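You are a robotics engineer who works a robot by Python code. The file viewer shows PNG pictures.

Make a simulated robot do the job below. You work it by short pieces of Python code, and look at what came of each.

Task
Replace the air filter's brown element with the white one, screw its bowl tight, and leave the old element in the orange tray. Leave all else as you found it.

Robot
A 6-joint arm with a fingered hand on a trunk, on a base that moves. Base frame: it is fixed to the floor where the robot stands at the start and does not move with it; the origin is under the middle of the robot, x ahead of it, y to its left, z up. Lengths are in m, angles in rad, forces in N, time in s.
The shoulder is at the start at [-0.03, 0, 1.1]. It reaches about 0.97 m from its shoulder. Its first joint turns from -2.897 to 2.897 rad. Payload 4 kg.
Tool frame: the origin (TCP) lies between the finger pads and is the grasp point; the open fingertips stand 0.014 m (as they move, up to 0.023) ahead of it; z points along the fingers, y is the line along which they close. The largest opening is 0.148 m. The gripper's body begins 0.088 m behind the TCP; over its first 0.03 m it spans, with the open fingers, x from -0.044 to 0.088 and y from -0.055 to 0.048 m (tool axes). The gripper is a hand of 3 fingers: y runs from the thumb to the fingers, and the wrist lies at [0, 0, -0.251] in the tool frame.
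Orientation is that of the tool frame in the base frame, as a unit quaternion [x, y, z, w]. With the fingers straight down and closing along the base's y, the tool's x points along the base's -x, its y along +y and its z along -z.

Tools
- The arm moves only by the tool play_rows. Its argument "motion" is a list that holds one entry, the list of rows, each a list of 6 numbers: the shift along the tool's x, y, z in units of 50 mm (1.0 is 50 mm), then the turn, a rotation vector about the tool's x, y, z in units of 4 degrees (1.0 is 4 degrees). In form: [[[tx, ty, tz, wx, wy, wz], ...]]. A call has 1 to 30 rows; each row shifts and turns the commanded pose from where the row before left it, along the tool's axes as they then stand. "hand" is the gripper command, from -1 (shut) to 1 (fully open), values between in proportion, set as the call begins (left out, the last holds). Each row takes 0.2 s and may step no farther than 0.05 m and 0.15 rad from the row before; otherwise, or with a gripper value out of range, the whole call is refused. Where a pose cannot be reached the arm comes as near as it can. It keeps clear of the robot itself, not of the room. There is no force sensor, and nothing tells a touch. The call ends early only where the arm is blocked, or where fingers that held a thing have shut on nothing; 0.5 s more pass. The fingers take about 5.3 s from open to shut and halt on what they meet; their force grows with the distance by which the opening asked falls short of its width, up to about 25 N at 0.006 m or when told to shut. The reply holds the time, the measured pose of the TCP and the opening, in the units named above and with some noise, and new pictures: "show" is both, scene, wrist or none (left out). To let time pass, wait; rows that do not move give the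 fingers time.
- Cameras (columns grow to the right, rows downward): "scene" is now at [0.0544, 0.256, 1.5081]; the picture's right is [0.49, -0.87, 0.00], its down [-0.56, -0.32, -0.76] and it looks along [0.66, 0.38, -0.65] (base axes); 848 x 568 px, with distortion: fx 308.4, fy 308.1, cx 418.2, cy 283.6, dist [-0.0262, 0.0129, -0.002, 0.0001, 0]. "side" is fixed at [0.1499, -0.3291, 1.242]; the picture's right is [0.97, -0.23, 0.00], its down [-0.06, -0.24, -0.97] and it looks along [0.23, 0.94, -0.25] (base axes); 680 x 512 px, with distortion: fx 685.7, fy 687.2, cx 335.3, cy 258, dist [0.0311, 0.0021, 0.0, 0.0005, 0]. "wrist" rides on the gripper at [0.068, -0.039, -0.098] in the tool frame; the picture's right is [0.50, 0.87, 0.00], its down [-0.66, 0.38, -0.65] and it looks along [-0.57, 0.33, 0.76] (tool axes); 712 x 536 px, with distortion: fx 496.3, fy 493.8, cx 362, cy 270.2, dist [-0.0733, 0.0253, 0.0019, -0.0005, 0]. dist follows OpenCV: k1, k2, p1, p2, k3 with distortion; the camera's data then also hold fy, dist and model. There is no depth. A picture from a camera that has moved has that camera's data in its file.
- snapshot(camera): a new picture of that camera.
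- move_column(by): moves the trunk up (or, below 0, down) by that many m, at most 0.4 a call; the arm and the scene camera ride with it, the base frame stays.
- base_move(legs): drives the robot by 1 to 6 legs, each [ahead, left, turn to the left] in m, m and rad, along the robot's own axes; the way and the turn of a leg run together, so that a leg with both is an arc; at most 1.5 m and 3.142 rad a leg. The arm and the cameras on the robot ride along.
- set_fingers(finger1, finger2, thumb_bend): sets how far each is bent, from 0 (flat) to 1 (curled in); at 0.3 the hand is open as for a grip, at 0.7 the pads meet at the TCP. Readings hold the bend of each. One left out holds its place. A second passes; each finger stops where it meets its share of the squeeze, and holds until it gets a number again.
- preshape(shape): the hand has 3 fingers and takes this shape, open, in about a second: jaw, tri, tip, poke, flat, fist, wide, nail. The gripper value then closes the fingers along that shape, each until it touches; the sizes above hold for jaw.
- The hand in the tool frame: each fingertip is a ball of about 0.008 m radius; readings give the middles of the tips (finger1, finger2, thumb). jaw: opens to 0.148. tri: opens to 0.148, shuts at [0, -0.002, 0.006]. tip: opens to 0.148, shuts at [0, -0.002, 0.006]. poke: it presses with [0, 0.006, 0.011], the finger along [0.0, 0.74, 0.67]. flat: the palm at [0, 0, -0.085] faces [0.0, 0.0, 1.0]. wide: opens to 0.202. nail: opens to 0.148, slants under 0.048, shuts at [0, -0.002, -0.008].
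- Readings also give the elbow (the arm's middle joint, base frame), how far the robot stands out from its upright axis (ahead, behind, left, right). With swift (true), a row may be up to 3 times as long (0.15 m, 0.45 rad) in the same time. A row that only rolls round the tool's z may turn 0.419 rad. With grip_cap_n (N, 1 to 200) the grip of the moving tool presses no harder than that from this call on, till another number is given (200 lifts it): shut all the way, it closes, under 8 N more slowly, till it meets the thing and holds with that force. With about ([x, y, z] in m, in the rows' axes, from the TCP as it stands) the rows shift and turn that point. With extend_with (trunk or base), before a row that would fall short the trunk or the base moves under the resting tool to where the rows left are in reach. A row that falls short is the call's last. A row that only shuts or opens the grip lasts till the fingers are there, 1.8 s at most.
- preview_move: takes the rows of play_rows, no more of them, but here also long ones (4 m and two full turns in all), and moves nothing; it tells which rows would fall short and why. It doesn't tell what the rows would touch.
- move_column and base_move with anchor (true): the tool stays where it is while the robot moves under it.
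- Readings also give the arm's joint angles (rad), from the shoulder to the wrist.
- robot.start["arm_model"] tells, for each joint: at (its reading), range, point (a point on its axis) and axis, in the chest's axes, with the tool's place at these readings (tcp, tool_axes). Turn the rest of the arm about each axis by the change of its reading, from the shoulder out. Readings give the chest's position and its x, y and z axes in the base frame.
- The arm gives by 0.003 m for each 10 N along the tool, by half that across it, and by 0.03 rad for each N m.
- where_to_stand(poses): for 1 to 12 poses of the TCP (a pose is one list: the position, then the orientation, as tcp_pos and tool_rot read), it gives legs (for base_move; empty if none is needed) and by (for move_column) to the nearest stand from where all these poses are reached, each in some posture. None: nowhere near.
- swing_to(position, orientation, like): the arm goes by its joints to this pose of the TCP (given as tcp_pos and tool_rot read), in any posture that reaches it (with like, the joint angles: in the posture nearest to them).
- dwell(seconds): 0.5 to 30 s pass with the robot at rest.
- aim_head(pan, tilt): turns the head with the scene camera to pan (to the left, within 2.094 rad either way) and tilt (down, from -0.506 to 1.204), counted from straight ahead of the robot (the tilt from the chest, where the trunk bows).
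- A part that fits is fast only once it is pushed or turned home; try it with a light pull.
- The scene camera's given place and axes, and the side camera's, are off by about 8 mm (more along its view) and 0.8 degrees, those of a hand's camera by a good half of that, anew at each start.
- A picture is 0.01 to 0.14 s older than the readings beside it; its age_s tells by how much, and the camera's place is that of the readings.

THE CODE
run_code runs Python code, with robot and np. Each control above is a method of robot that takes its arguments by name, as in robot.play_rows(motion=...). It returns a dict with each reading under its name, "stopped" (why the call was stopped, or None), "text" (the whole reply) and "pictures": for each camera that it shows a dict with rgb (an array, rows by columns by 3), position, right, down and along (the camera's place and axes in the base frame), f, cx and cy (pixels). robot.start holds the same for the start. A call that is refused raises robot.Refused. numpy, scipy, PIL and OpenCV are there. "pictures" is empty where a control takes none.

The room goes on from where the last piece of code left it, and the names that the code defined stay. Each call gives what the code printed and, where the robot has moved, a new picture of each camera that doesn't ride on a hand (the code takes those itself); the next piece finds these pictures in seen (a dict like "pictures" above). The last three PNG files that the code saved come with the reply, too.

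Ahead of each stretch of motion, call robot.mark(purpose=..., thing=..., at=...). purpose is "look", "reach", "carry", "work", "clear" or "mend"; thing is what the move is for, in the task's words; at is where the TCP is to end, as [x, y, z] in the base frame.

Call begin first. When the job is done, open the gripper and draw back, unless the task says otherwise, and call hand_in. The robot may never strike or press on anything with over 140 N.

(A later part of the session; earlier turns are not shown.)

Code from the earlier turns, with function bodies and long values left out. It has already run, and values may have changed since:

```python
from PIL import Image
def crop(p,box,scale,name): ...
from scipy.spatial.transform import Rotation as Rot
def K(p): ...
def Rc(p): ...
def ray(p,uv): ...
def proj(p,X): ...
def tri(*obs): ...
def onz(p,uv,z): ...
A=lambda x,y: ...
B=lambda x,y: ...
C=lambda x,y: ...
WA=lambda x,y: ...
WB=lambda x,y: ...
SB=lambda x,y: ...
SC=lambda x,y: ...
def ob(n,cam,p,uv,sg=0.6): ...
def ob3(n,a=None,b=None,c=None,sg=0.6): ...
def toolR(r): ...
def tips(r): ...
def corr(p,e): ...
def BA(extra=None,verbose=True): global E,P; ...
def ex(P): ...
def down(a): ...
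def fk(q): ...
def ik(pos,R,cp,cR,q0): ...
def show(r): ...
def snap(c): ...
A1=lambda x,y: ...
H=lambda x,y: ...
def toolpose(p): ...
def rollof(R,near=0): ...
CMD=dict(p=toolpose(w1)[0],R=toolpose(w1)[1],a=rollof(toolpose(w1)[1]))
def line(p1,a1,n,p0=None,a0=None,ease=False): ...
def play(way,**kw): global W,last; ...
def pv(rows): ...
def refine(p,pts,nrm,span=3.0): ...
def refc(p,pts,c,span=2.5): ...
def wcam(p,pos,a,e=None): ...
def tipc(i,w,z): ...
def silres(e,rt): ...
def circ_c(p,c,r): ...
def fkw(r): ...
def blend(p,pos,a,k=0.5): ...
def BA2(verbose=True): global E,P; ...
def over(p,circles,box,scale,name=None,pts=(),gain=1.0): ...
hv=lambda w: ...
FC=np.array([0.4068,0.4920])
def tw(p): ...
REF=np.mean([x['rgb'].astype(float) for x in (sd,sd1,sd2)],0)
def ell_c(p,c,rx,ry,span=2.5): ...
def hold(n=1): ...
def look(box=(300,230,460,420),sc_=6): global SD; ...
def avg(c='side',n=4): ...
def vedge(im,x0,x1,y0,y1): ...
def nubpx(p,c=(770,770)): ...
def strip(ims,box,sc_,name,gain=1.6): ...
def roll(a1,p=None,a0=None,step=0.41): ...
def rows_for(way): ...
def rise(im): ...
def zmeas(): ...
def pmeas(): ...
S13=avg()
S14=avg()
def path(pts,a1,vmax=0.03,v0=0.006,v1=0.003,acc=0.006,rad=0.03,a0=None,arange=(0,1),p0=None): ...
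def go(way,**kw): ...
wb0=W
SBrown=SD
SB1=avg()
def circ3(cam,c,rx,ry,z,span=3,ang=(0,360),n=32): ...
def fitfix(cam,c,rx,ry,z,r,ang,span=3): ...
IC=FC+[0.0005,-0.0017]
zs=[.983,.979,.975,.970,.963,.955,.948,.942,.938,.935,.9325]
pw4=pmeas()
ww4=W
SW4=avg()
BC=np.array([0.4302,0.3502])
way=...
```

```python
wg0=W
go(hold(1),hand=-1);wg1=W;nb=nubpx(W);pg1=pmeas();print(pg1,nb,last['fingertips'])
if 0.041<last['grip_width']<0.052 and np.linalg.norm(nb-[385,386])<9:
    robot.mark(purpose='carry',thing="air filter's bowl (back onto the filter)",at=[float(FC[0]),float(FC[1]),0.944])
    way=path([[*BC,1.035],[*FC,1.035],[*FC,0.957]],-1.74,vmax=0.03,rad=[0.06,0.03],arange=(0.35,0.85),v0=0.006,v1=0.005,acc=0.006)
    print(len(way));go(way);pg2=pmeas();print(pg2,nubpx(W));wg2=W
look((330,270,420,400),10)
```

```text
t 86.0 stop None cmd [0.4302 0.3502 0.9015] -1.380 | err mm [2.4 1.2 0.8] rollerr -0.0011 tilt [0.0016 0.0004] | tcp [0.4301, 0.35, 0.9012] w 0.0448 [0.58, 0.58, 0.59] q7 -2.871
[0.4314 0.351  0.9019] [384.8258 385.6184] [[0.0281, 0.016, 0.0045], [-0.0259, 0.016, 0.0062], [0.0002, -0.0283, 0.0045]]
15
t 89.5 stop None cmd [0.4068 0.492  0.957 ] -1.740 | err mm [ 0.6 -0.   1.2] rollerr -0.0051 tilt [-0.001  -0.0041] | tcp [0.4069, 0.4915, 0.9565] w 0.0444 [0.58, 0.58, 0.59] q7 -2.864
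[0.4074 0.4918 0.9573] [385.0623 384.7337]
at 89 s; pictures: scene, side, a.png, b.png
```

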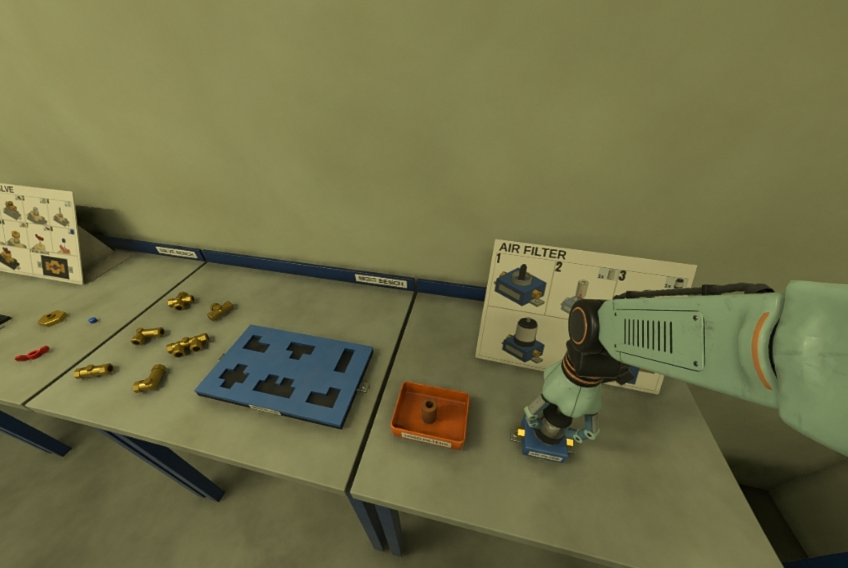

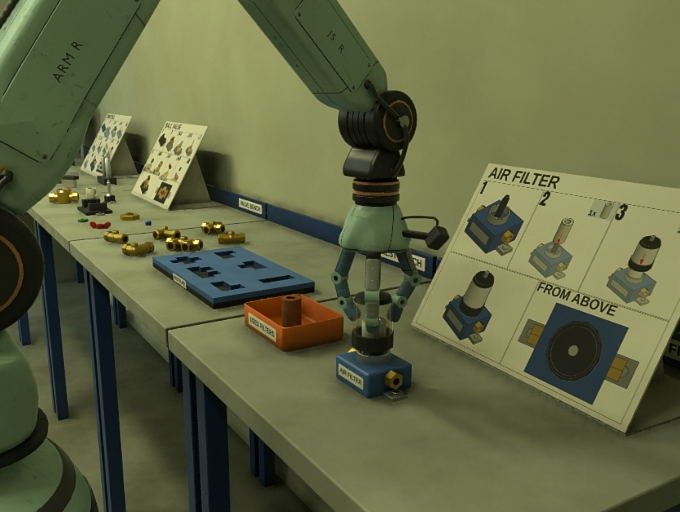

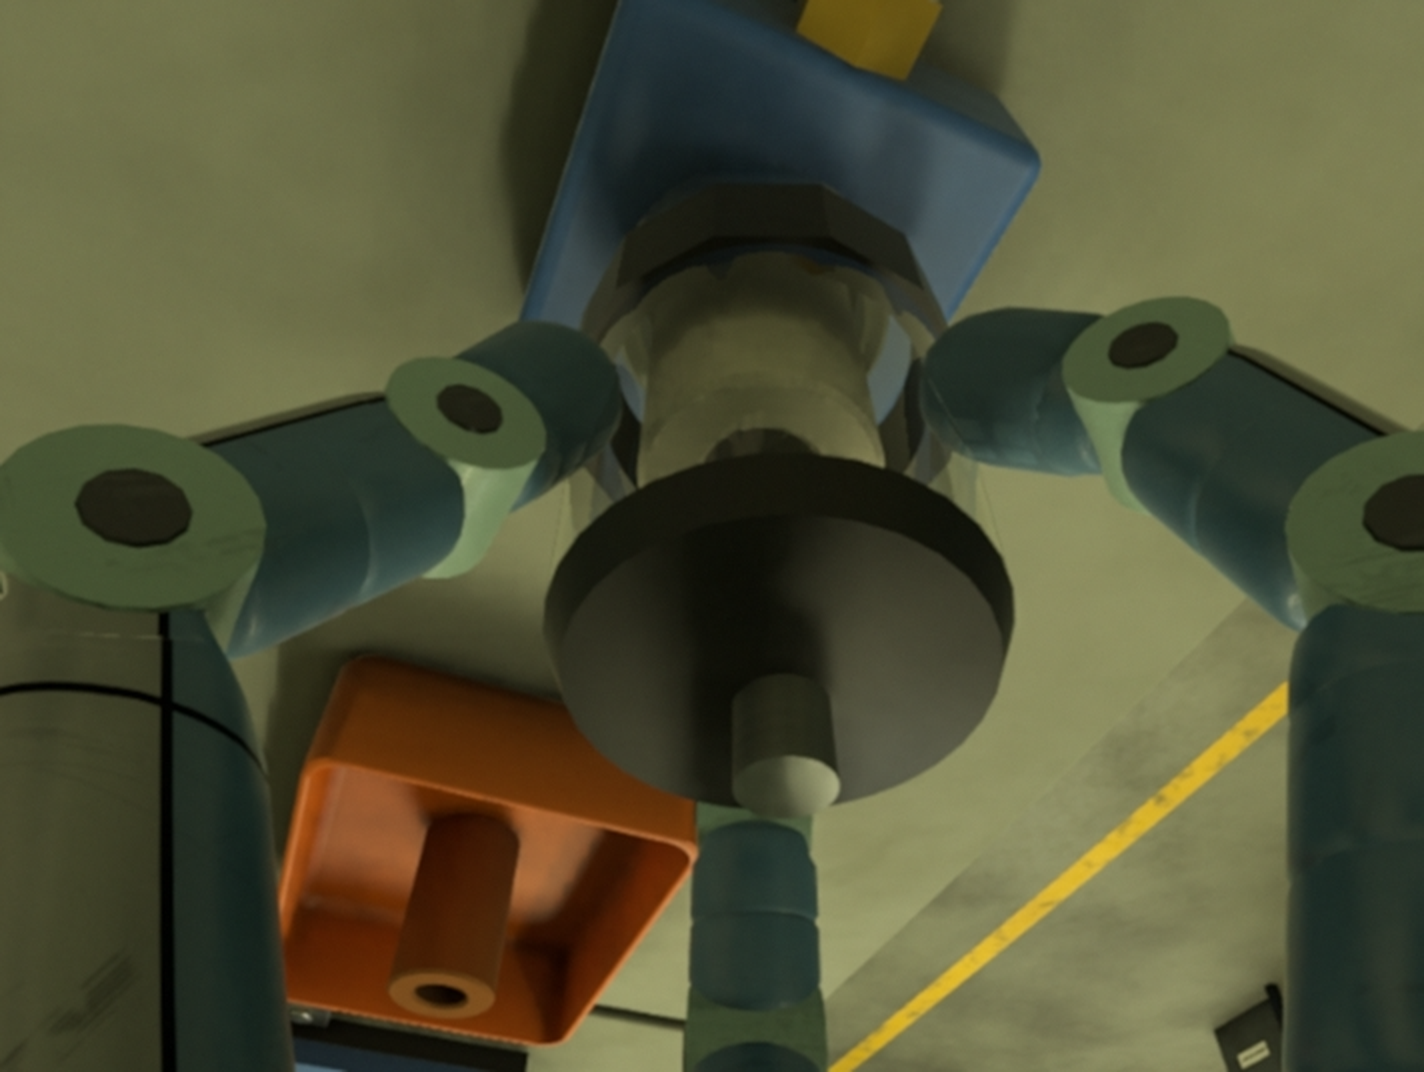

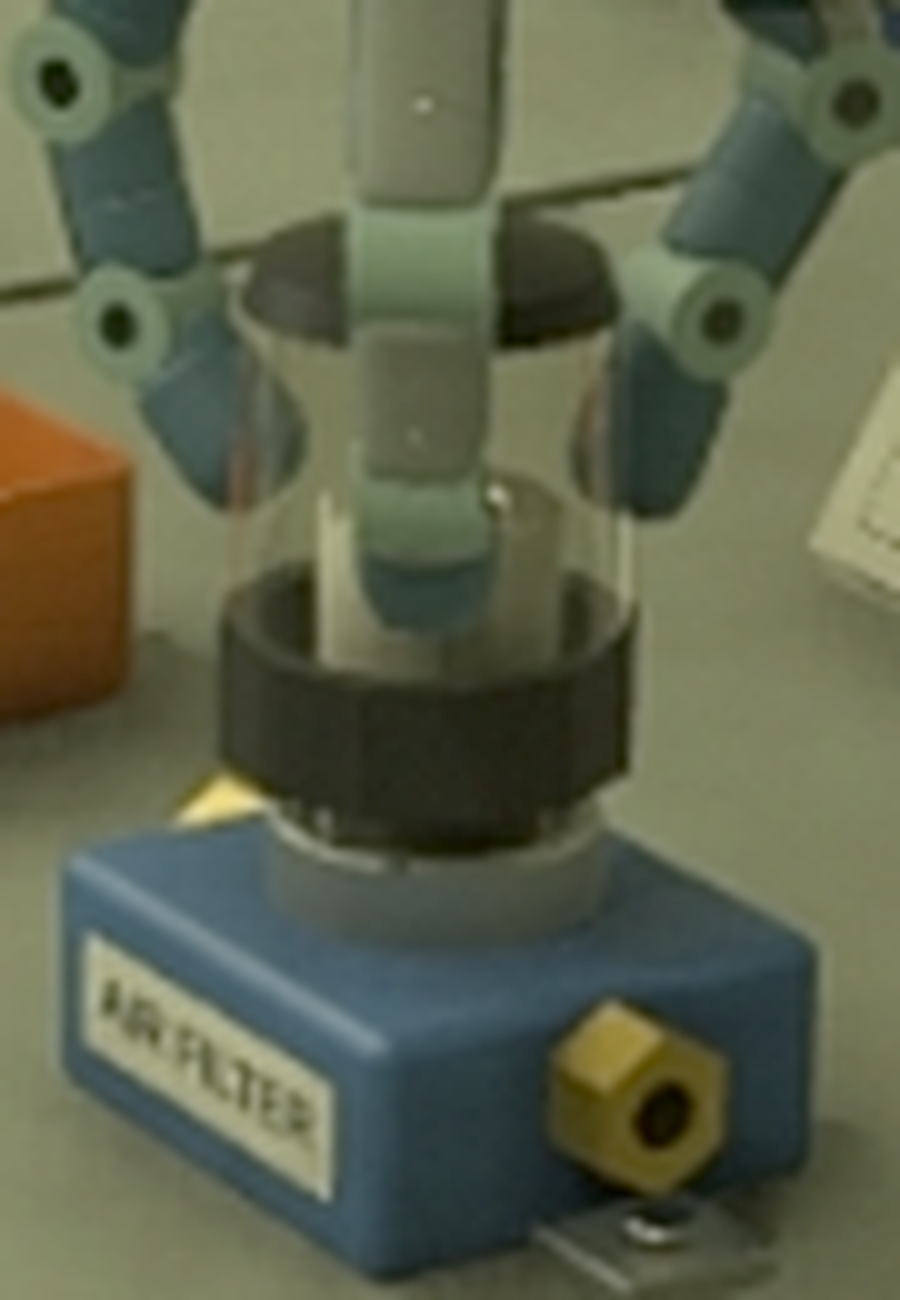

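```python
off=down(-1.74).inv().apply([-0.0013,-0.0003,0])
def orb(a,z,k=1.0): return (np.array([*FC,z])-k*down(a).apply(off),a)
robot.mark(purpose='work',thing="air filter's bowl (screw on)",at=[float(FC[0]),float(FC[1]),0.9415])
go([orb(-1.74,z) for z in(.954,.950,.9465,.9435,.941)]);pg3=pmeas();print(pg3,nubpx(W,(784,784)));G1=avg();print(rise(G1))
if pg3[2]<0.9455:
    go([orb(-1.74+0.14*i,0.941-0.14*i/(2*np.pi)*0.002) for i in range(1,16)]);print(pmeas(),nubpx(W,(780,780)))
G2=avg();print(rise(G2));look((330,270,420,400),10);strip([S14['rgb'],G1['rgb'],G2['rgb']],(345,290,405,375),8,'c.png')
```

```text
t 90.8 stop None cmd [0.4081 0.4923 0.941 ] -1.740 | err mm [2.6 0.2 2.7] rollerr -0.0027 tilt [ 0.0007 -0.0038] | tcp [0.409, 0.4922, 0.9432] w 0.0445 [0.58, 0.58, 0.59] q7 -2.862
[0.4097 0.4926 0.9433] [391.9538 392.884 ]
[13.79  6.    6.97  6.52]
t 94.2 stop None cmd [0.4064 0.4907 0.9403] 0.360 | err mm [ 0.2 -2.   2.6] rollerr -0.0040 tilt [-0.0038  0.0013] | tcp [0.4071, 0.4912, 0.9423] w 0.0445 [0.58, 0.58, 0.58] q7 -0.773
[0.407  0.4903 0.9426] [387.0763 393.0756]
[12.35  5.16  6.12  5.97]
at 94 s; pictures: scene, side, a.png, b.png, c.png
```

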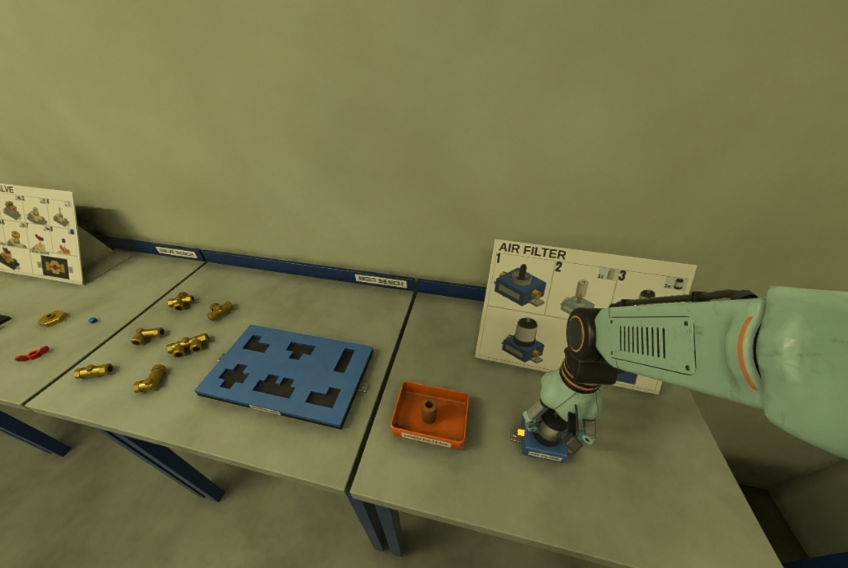

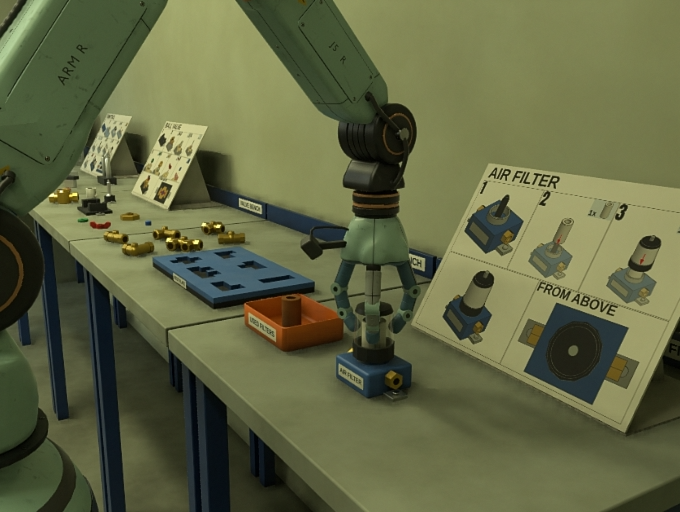

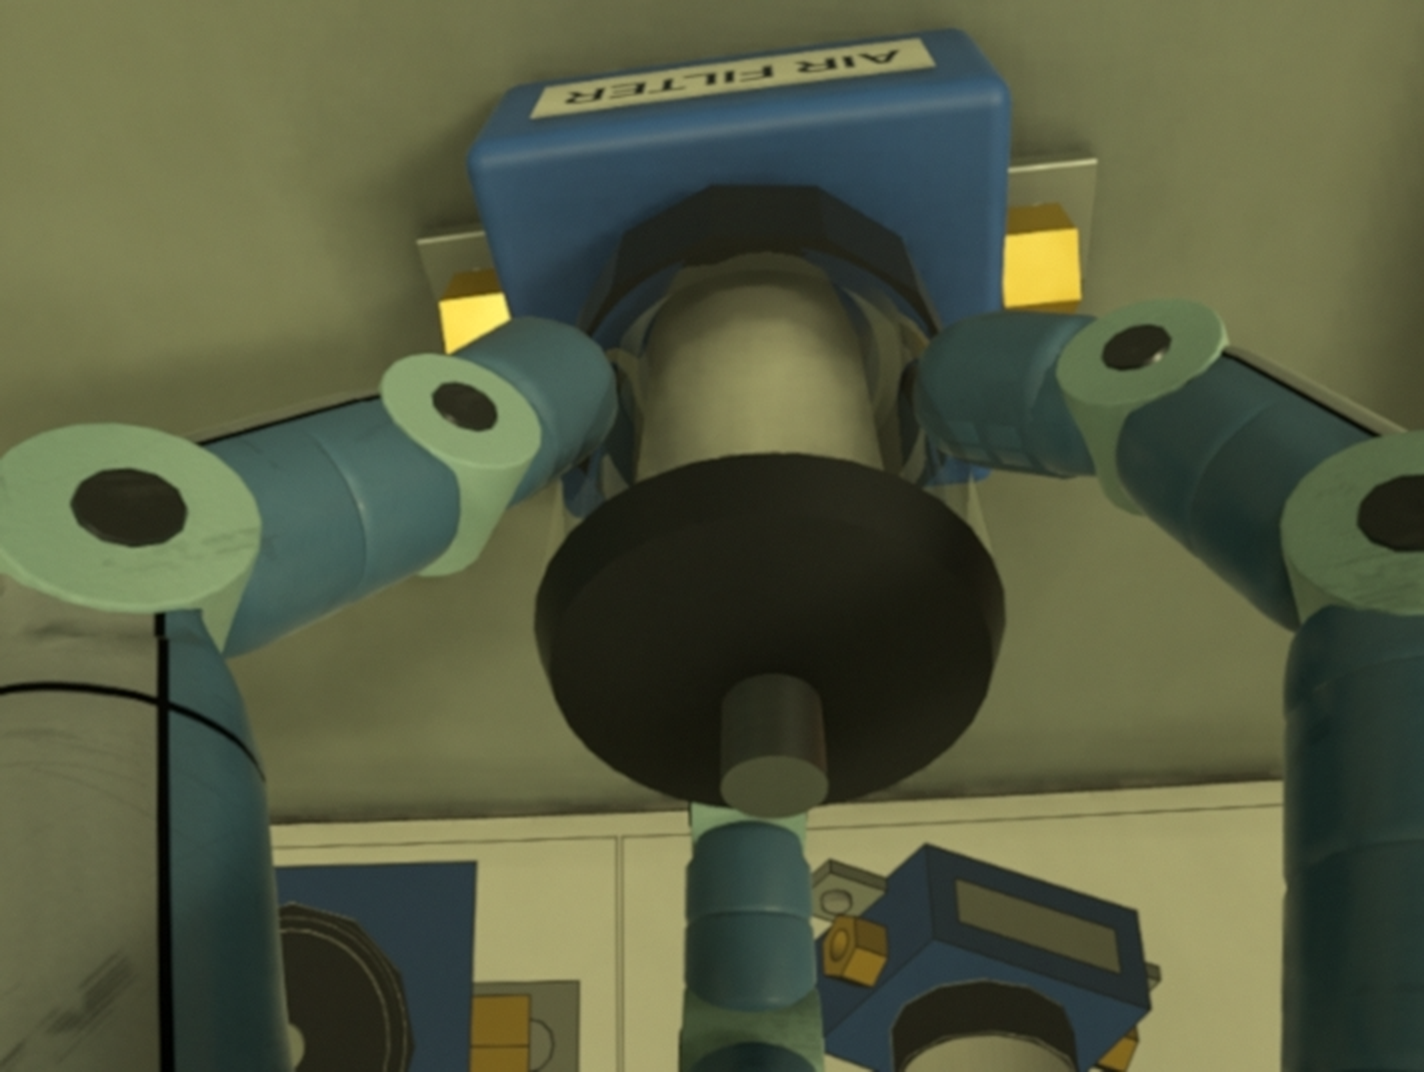

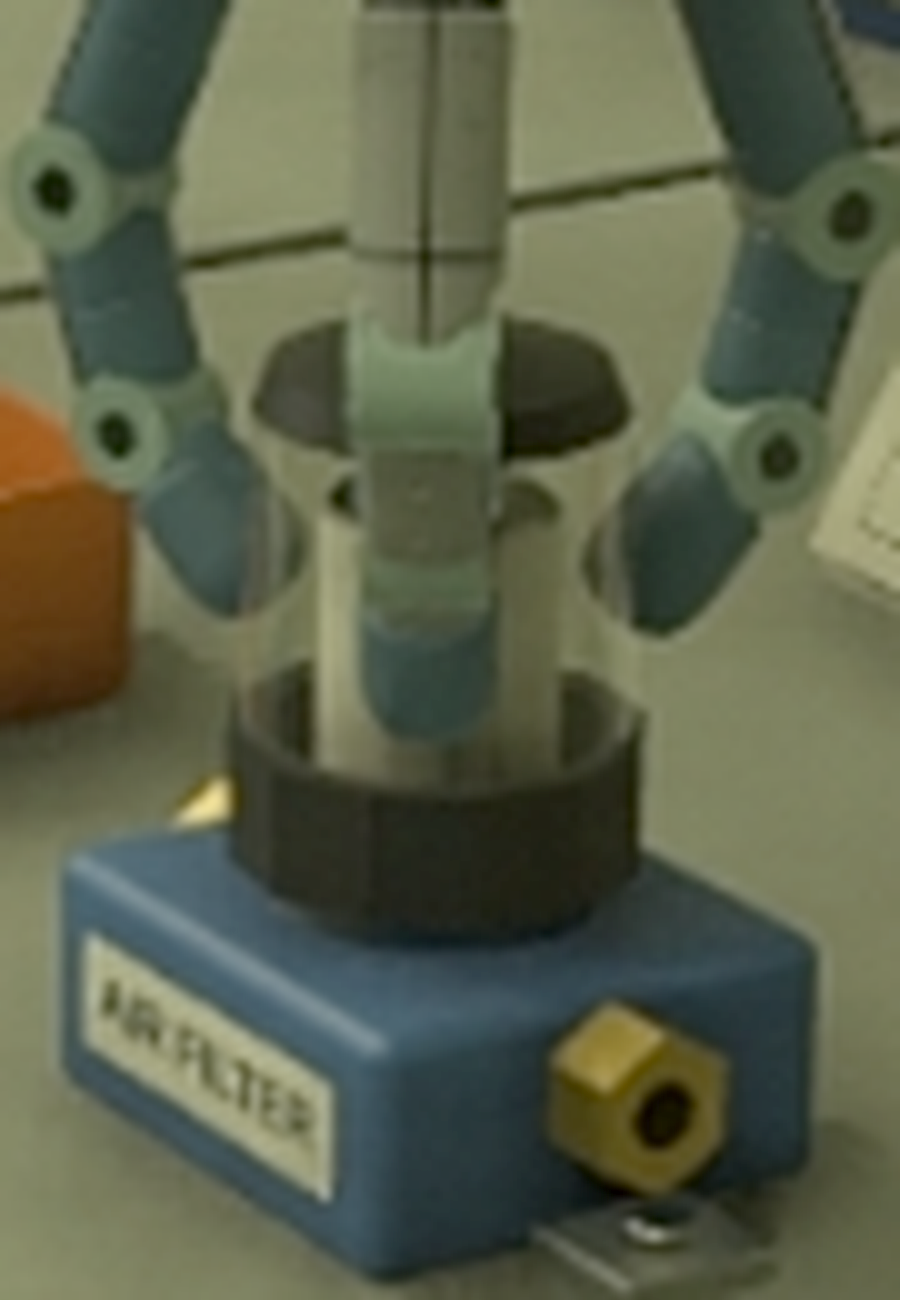

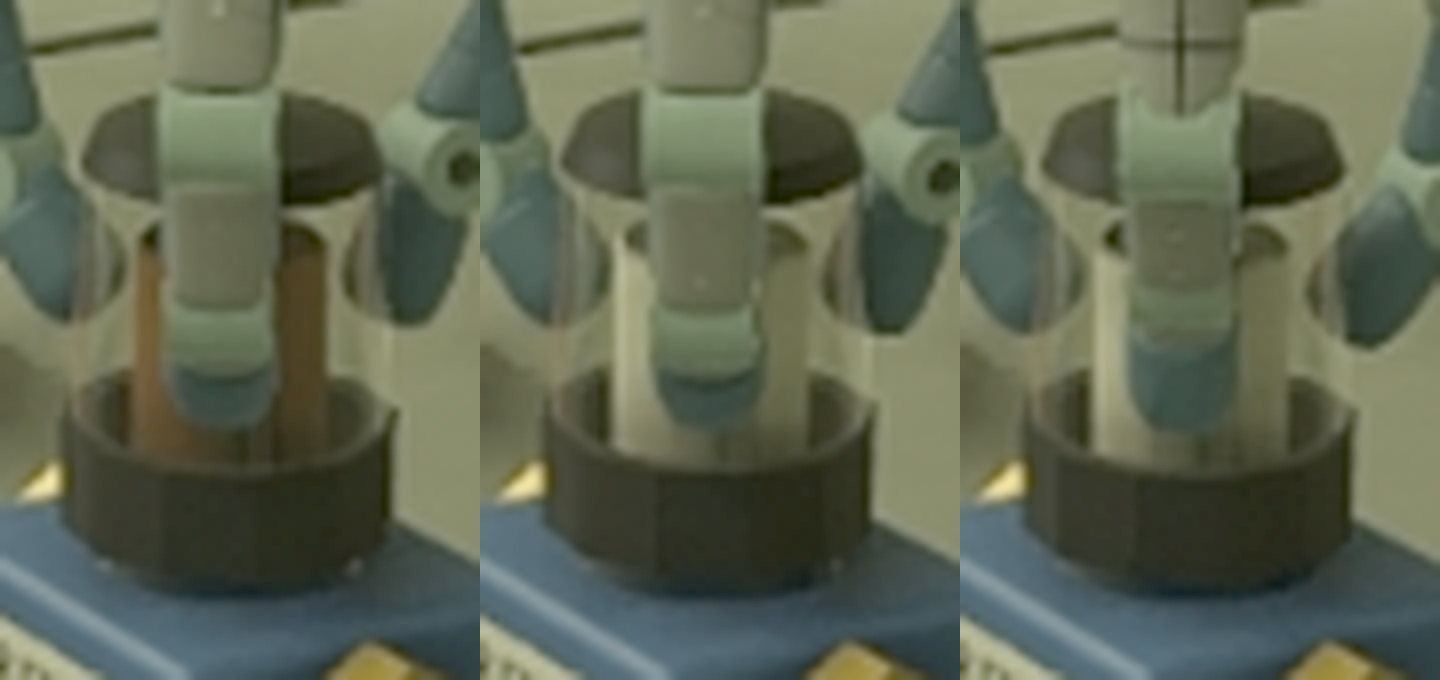

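```python
p=np.array([*FC,0.9404]);a=CMD['a']
go(line(p,a+0.28,2)+roll(4.02,p,a+0.28,0.35));print(pmeas(),nubpx(W,(774,782)))
G3=avg();print(rise(G3));look((330,270,420,400),10);strip([S13['rgb'],G2['rgb'],G3['rgb']],(345,290,405,375),8,'c.png')
```

```text
t 96.9 stop None cmd [0.4068 0.492  0.9404] 4.020 | err mm [1.7 0.9 1.1] rollerr 0.0006 tilt [-0.0014  0.0021] | tcp [0.4079, 0.4933, 0.9415] w 0.0445 [0.58, 0.58, 0.58] q7 2.896
[0.4078 0.4929 0.9413] [387.8916 391.9995]
[3.93 3.88 5.39 4.77]
at 97 s; pictures: scene, side, a.png, b.png, c.png
```

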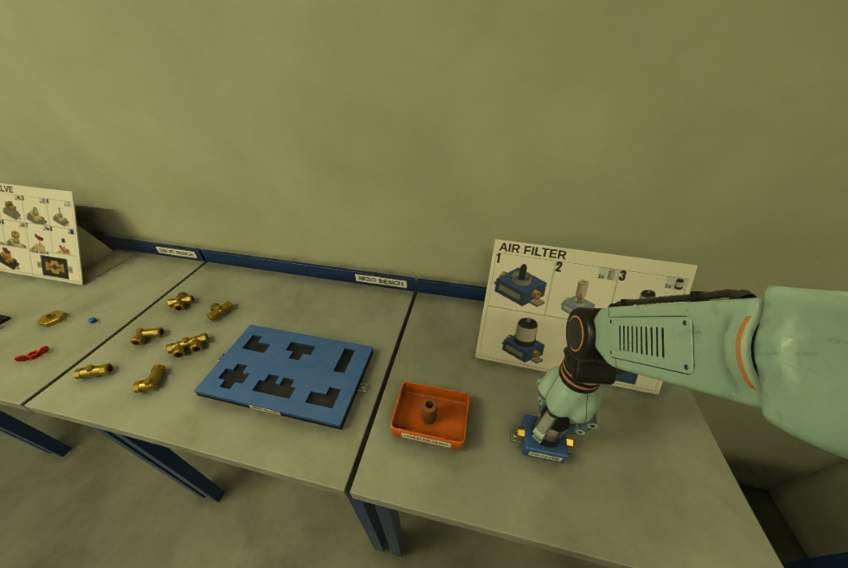

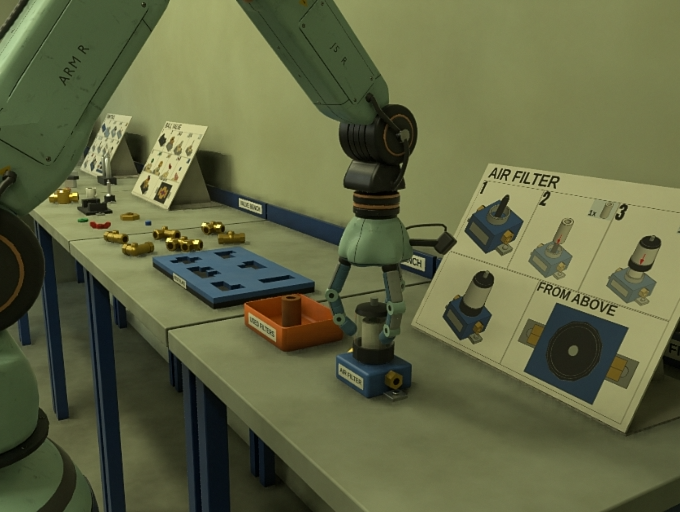

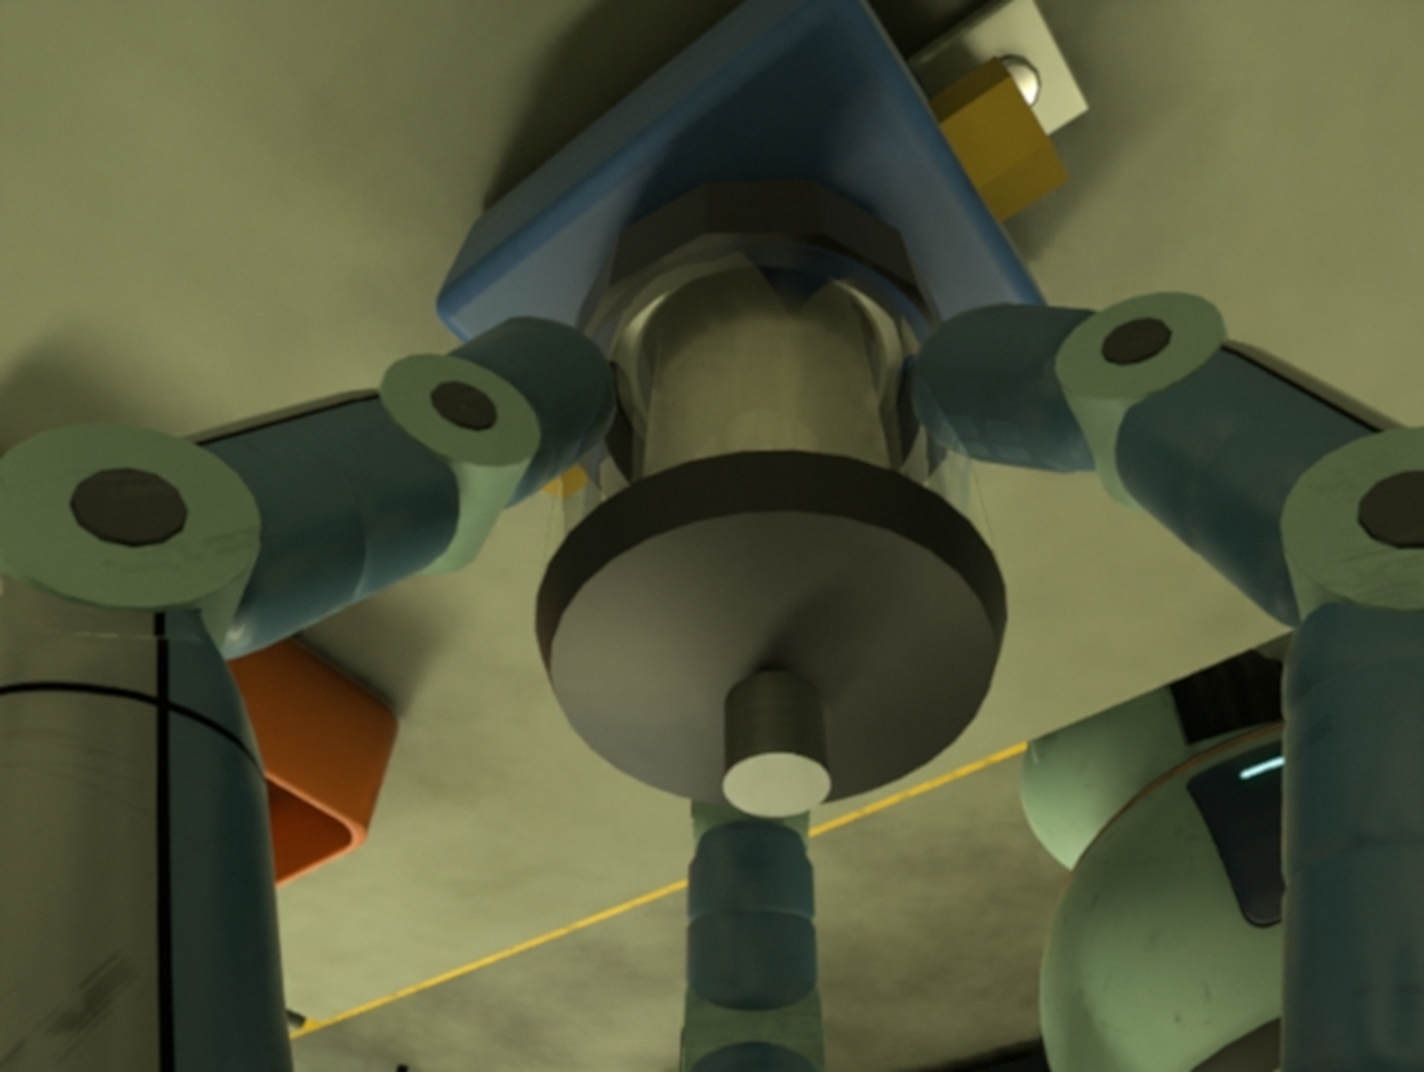

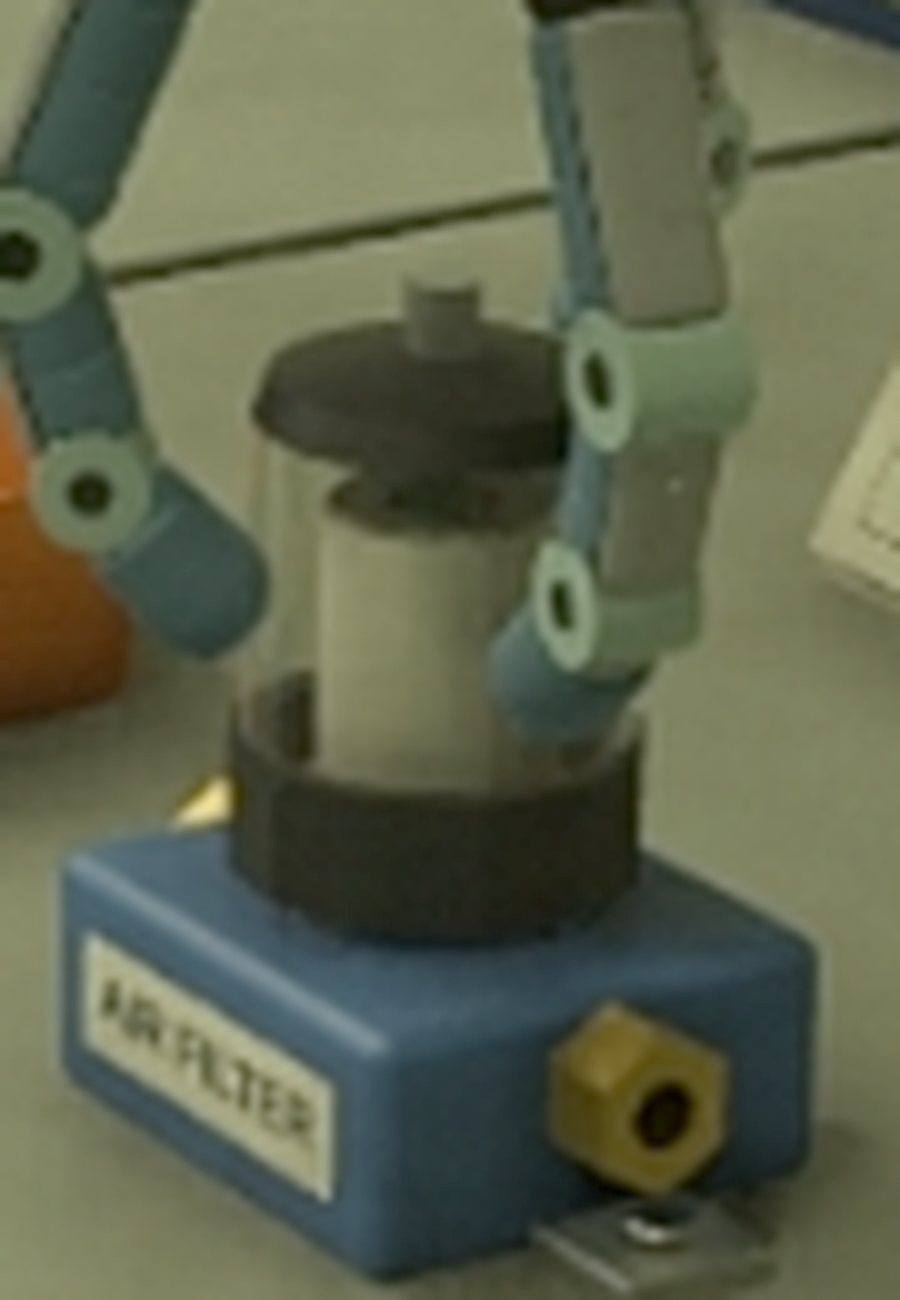

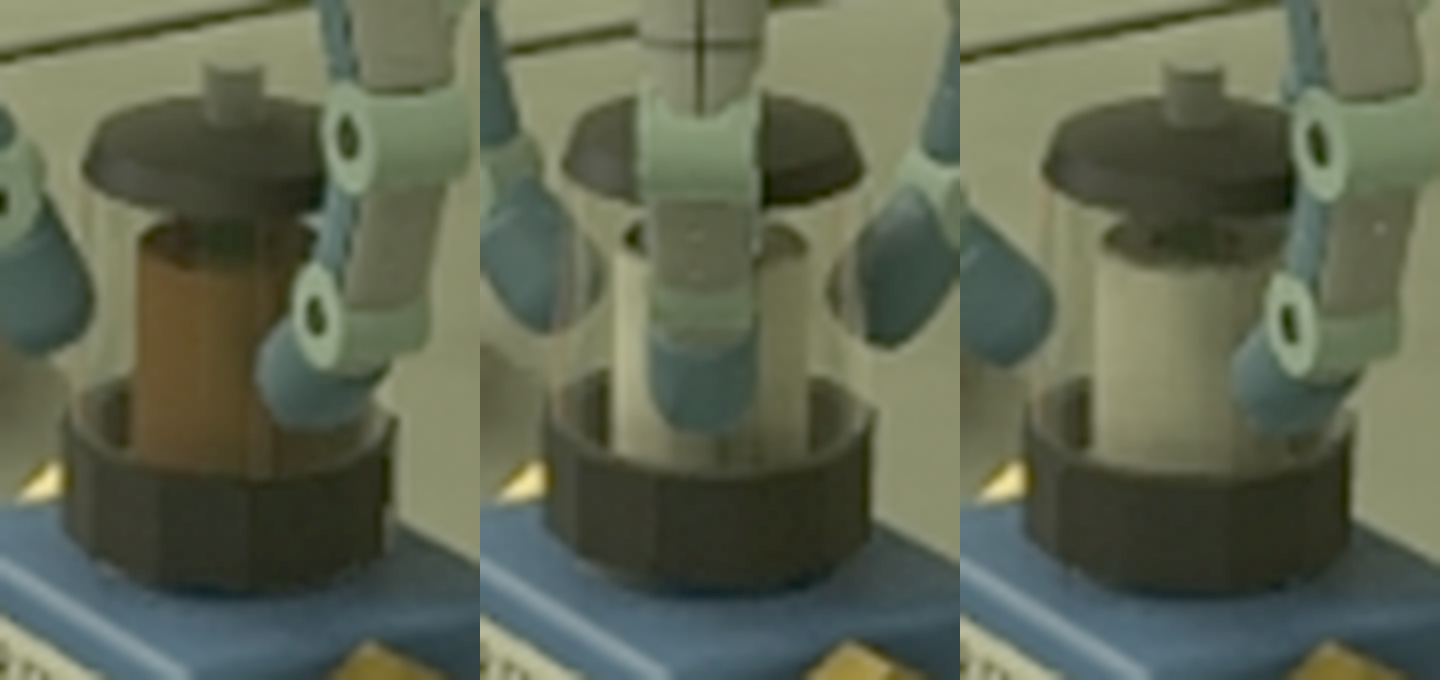

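```python
def regrip(a1,z):
    p1=np.array([*FC,z]);a=CMD['a']
    robot.mark(purpose='reach',thing="air filter's bowl (new grip, wrist at its limit)",at=p1.tolist())
    go([(p1,a),(p1,a),(p1,a),(p1,a-0.15)]+roll(a1,p1,a-0.15),hand=hv(0.064))
    go(hold(1),hand=-1);print(pmeas(),nubpx(W))
def stroke(a1,z):
    p=np.array([*FC,z]);a=CMD['a']
    robot.mark(purpose='work',thing="air filter's bowl (screw on)",at=p.tolist())
    go(line(p,a+0.28,2)+roll(a1,p,a+0.28,0.35));print(pmeas(),nubpx(W))
regrip(-1.75,0.9412);wa=W;stroke(4.02,0.9394);G4=avg();r4=rise(G4);print(r4);wb=W
if r4[1]<2.9:
    regrip(-1.75,0.9398);wa=W;stroke(4.02,0.9378);G5=avg();print(rise(G5));wb=W
    strip([REF,G4['rgb'],G5['rgb']],(345,290,405,375),8,'c.png')
def two(ps,name='a.png',box=(270,70,490,190),sc_=6): Image.fromarray(np.vstack([over(p,[],box,sc_,gain=1.7) for p in ps])).save(name)
two([wa,wb])
```

```text
t 101.6 stop None cmd [0.4068 0.492  0.9412] -1.750 | err mm [2.  0.4 2.2] rollerr -0.0076 tilt [ 0.     -0.0022] | tcp [0.4071, 0.4918, 0.9432] w 0.0639 [0.53, 0.53, 0.53] q7 -2.88
t 102.8 stop None cmd [0.4068 0.492  0.9412] -1.750 | err mm [1.3 0.2 1.3] rollerr -0.0033 tilt [-0.0013 -0.0003] | tcp [0.4075, 0.4919, 0.9428] w 0.0453 [0.58, 0.59, 0.58] q7 -2.876
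[0.408  0.4923 0.9426] [385.4277 386.1551]
t 106.9 stop None cmd [0.4068 0.492  0.9394] 4.020 | err mm [1.7 1.  1.8] rollerr -0.0011 tilt [0.0041 0.0041] | tcp [0.4075, 0.493, 0.9389] w 0.046 [0.58, 0.59, 0.58] q7 2.894
[0.4077 0.4929 0.9399] [385.9409 387.5137]
[1.86 2.19 3.62 2.57]
t 111.9 stop None cmd [0.4068 0.492  0.9398] -1.750 | err mm [ 0.8 -0.1  1.5] rollerr -0.0046 tilt [ 0.004  -0.0008] | tcp [0.4063, 0.4927, 0.9411] w 0.0645 [0.53, 0.53, 0.53] q7 -2.876
t 113.4 stop None cmd [0.4068 0.492  0.9398] -1.750 | err mm [ 1.2 -0.4  0.8] rollerr -0.0052 tilt [-0.0002  0.0001] | tcp [0.4077, 0.4921, 0.9409] w 0.0459 [0.58, 0.59, 0.58] q7 -2.876
[0.4078 0.4922 0.9408] [385.804  385.7437]
t 117.4 stop None cmd [0.4068 0.492  0.9378] 4.020 | err mm [1.1 0.2 0.8] rollerr -0.0010 tilt [ 0.0004 -0.0004] | tcp [0.4075, 0.492, 0.938] w 0.0458 [0.58, 0.59, 0.58] q7 2.896
[0.4075 0.4924 0.9384] [386.8223 385.6883]
[0.25 0.75 1.76 1.06]
at 117 s; pictures: scene, side, c.png, a.png
```

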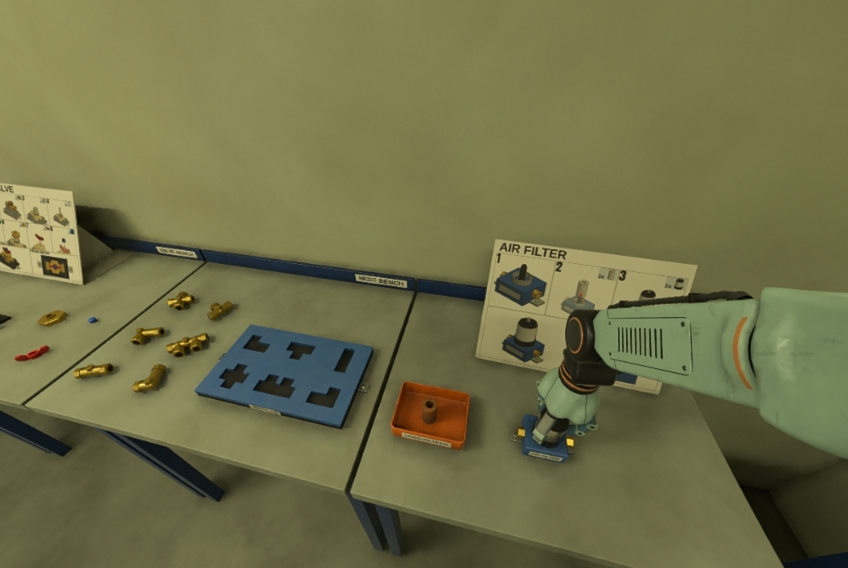

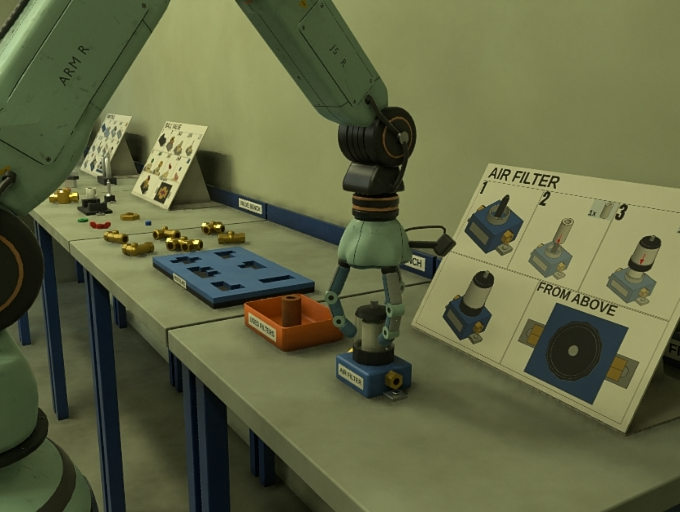

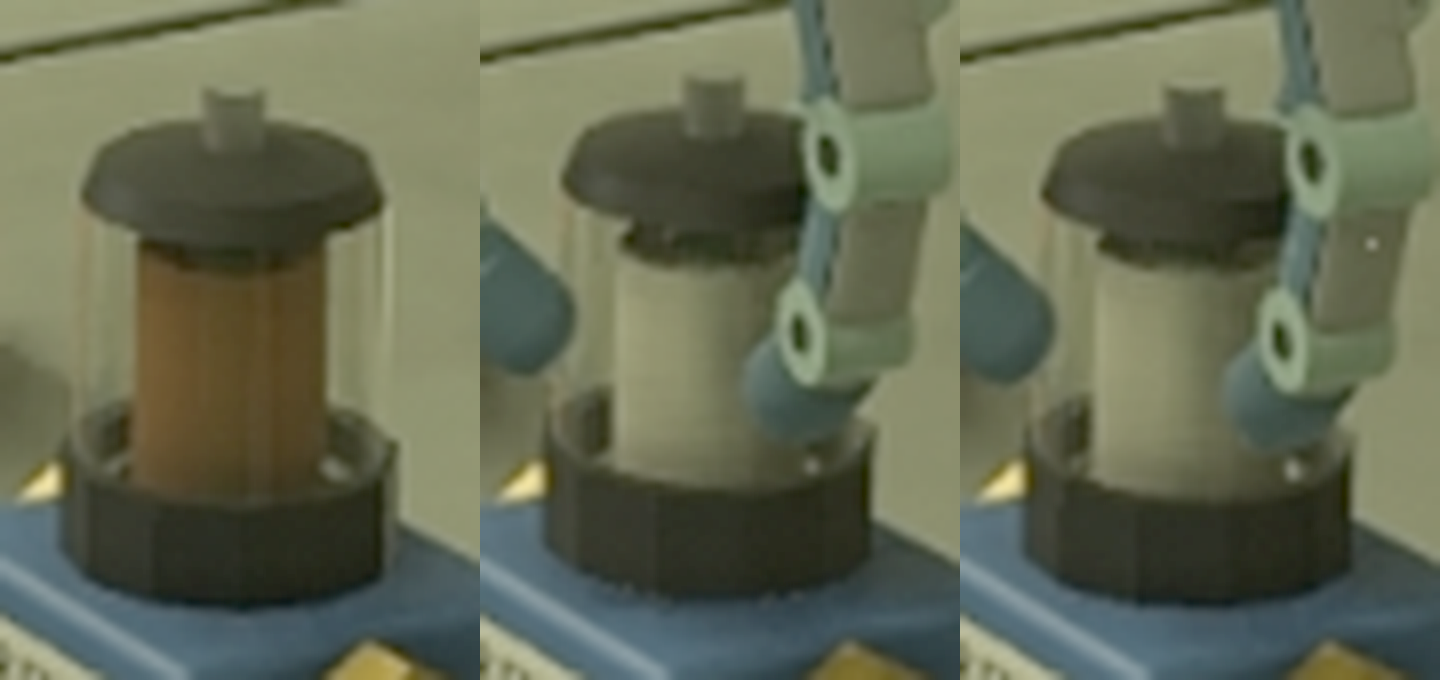

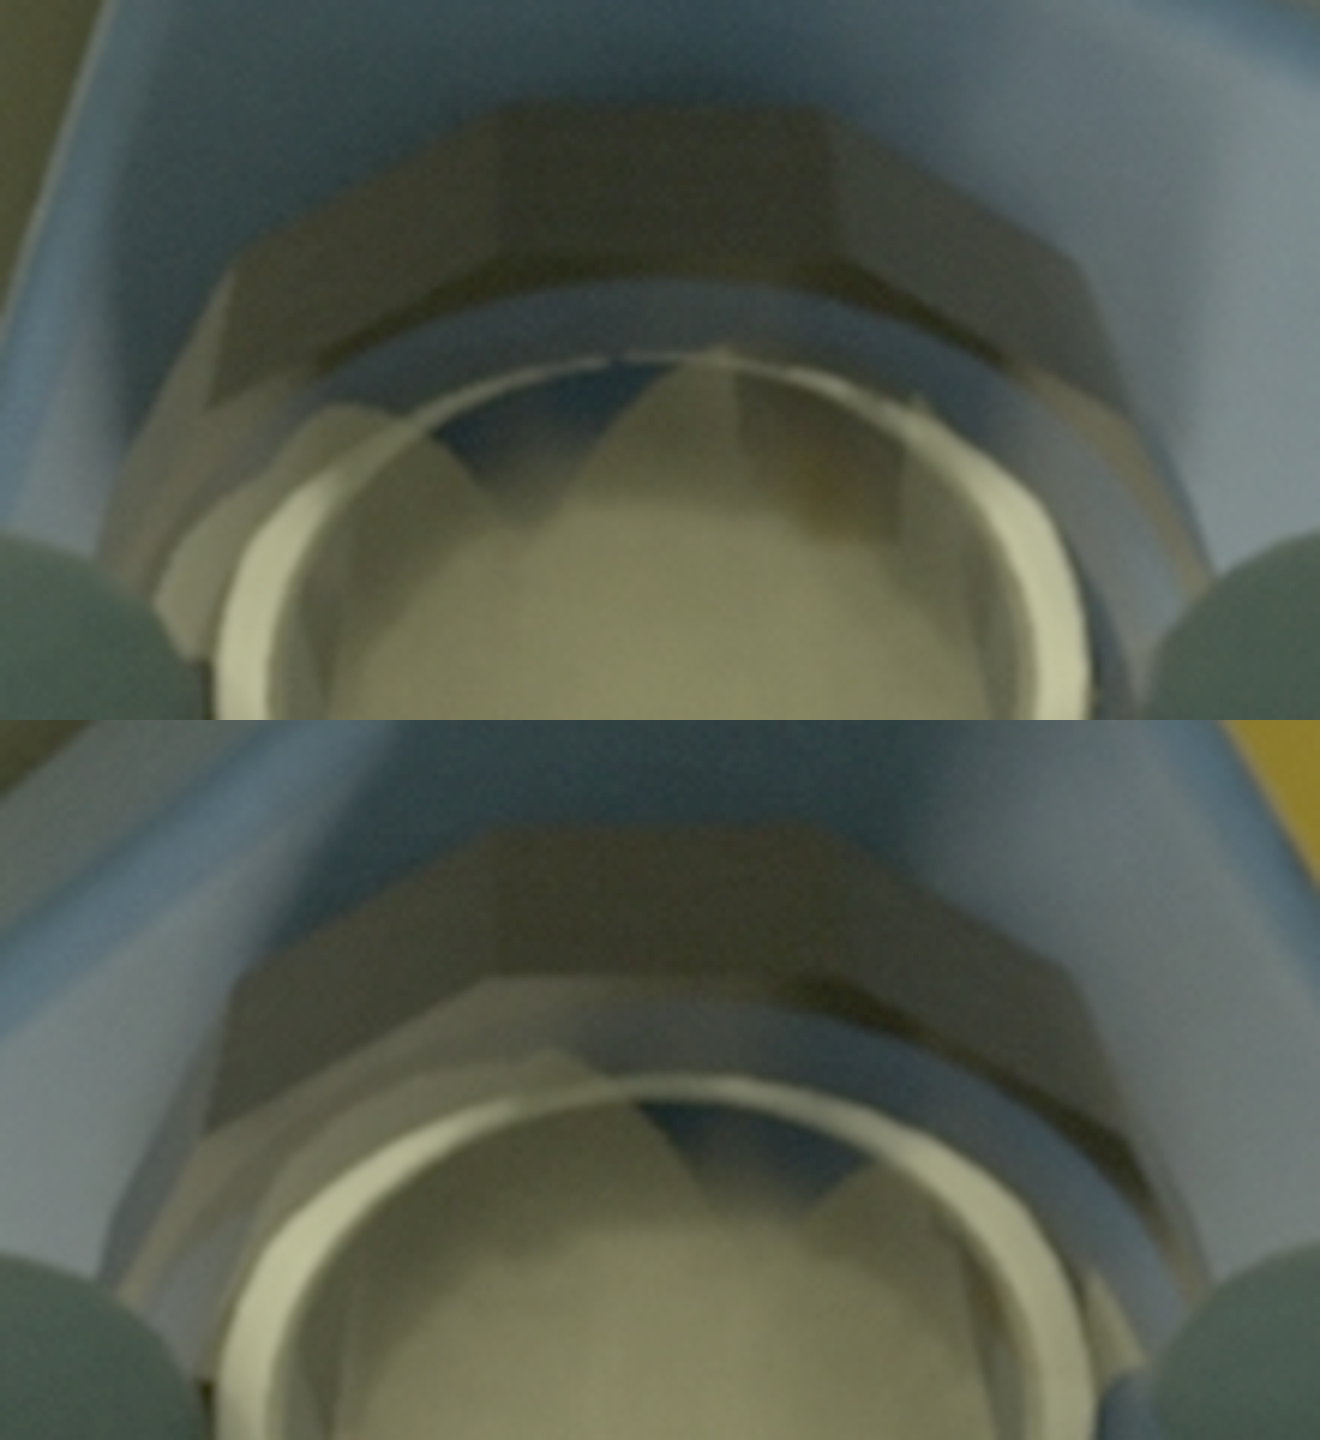

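```python
regrip(1.1,0.9378);wt=[W];
def lag(): return CMD['a']-np.mean([rollof(toolpose(W)[1],CMD['a']),rollof(Rot.from_quat(last['tool_rot']),CMD['a']),rollof(fkw(last)[1],CMD['a'])])
print('lag',lag())
p=np.array([*FC,0.9374])
robot.mark(purpose='work',thing="air filter's bowl (screw tight)",at=p.tolist())
go(line(p,1.1+1.35,10));print('lag',lag(),pmeas());wt.append(W);G6=avg()
if lag()<0.02:
    go(line(p,1.1+1.65,4));print('lag',lag(),pmeas());wt.append(W)
G7=avg();print(rise(G6),rise(G7))
two(wt,box=(270,70,490,160),sc_=5);strip([REF,G6['rgb'],G7['rgb']],(345,290,405,375),8,'c.png')
```

```text
t 120.7 stop None cmd [0.4068 0.492  0.9378] 1.100 | err mm [1.  1.2 1.2] rollerr -0.0060 tilt [0.0023 0.0006] | tcp [0.4066, 0.4928, 0.9393] w 0.065 [0.53, 0.53, 0.52] q7 -0.024
t 122.1 stop None cmd [0.4068 0.492  0.9378] 1.100 | err mm [-0.1 -0.1  1.1] rollerr -0.0045 tilt [ 0.0006 -0.0029] | tcp [0.4054, 0.4934, 0.9391] w 0.0477 [0.58, 0.58, 0.57] q7 -0.021
[0.4065 0.4925 0.9391] [381.7065 388.1854]
lag 0.0038729358440614536
t 124.5 stop None cmd [0.4068 0.492  0.9374] 2.450 | err mm [0.7 1.4 1. ] rollerr -0.0073 tilt [-0.0004 -0.0007] | tcp [0.4071, 0.493, 0.9394] w 0.0474 [0.58, 0.58, 0.57] q7 1.325
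lag 0.006249688167433209 [0.4075 0.4931 0.939 ]
t 125.6 stop None cmd [0.4068 0.492  0.9374] 2.750 | err mm [1.  0.3 0.8] rollerr -0.0152 tilt [-0.0029  0.0013] | tcp [0.4074, 0.4929, 0.9393] w 0.0471 [0.58, 0.58, 0.57] q7 1.611
lag 0.016201346796567595 [0.4076 0.4926 0.9387]
[13.82  0.19  1.12  0.63] [-3.76 -0.01  8.19  1.  ]
at 126 s; pictures: scene, side, a.png, c.png
```

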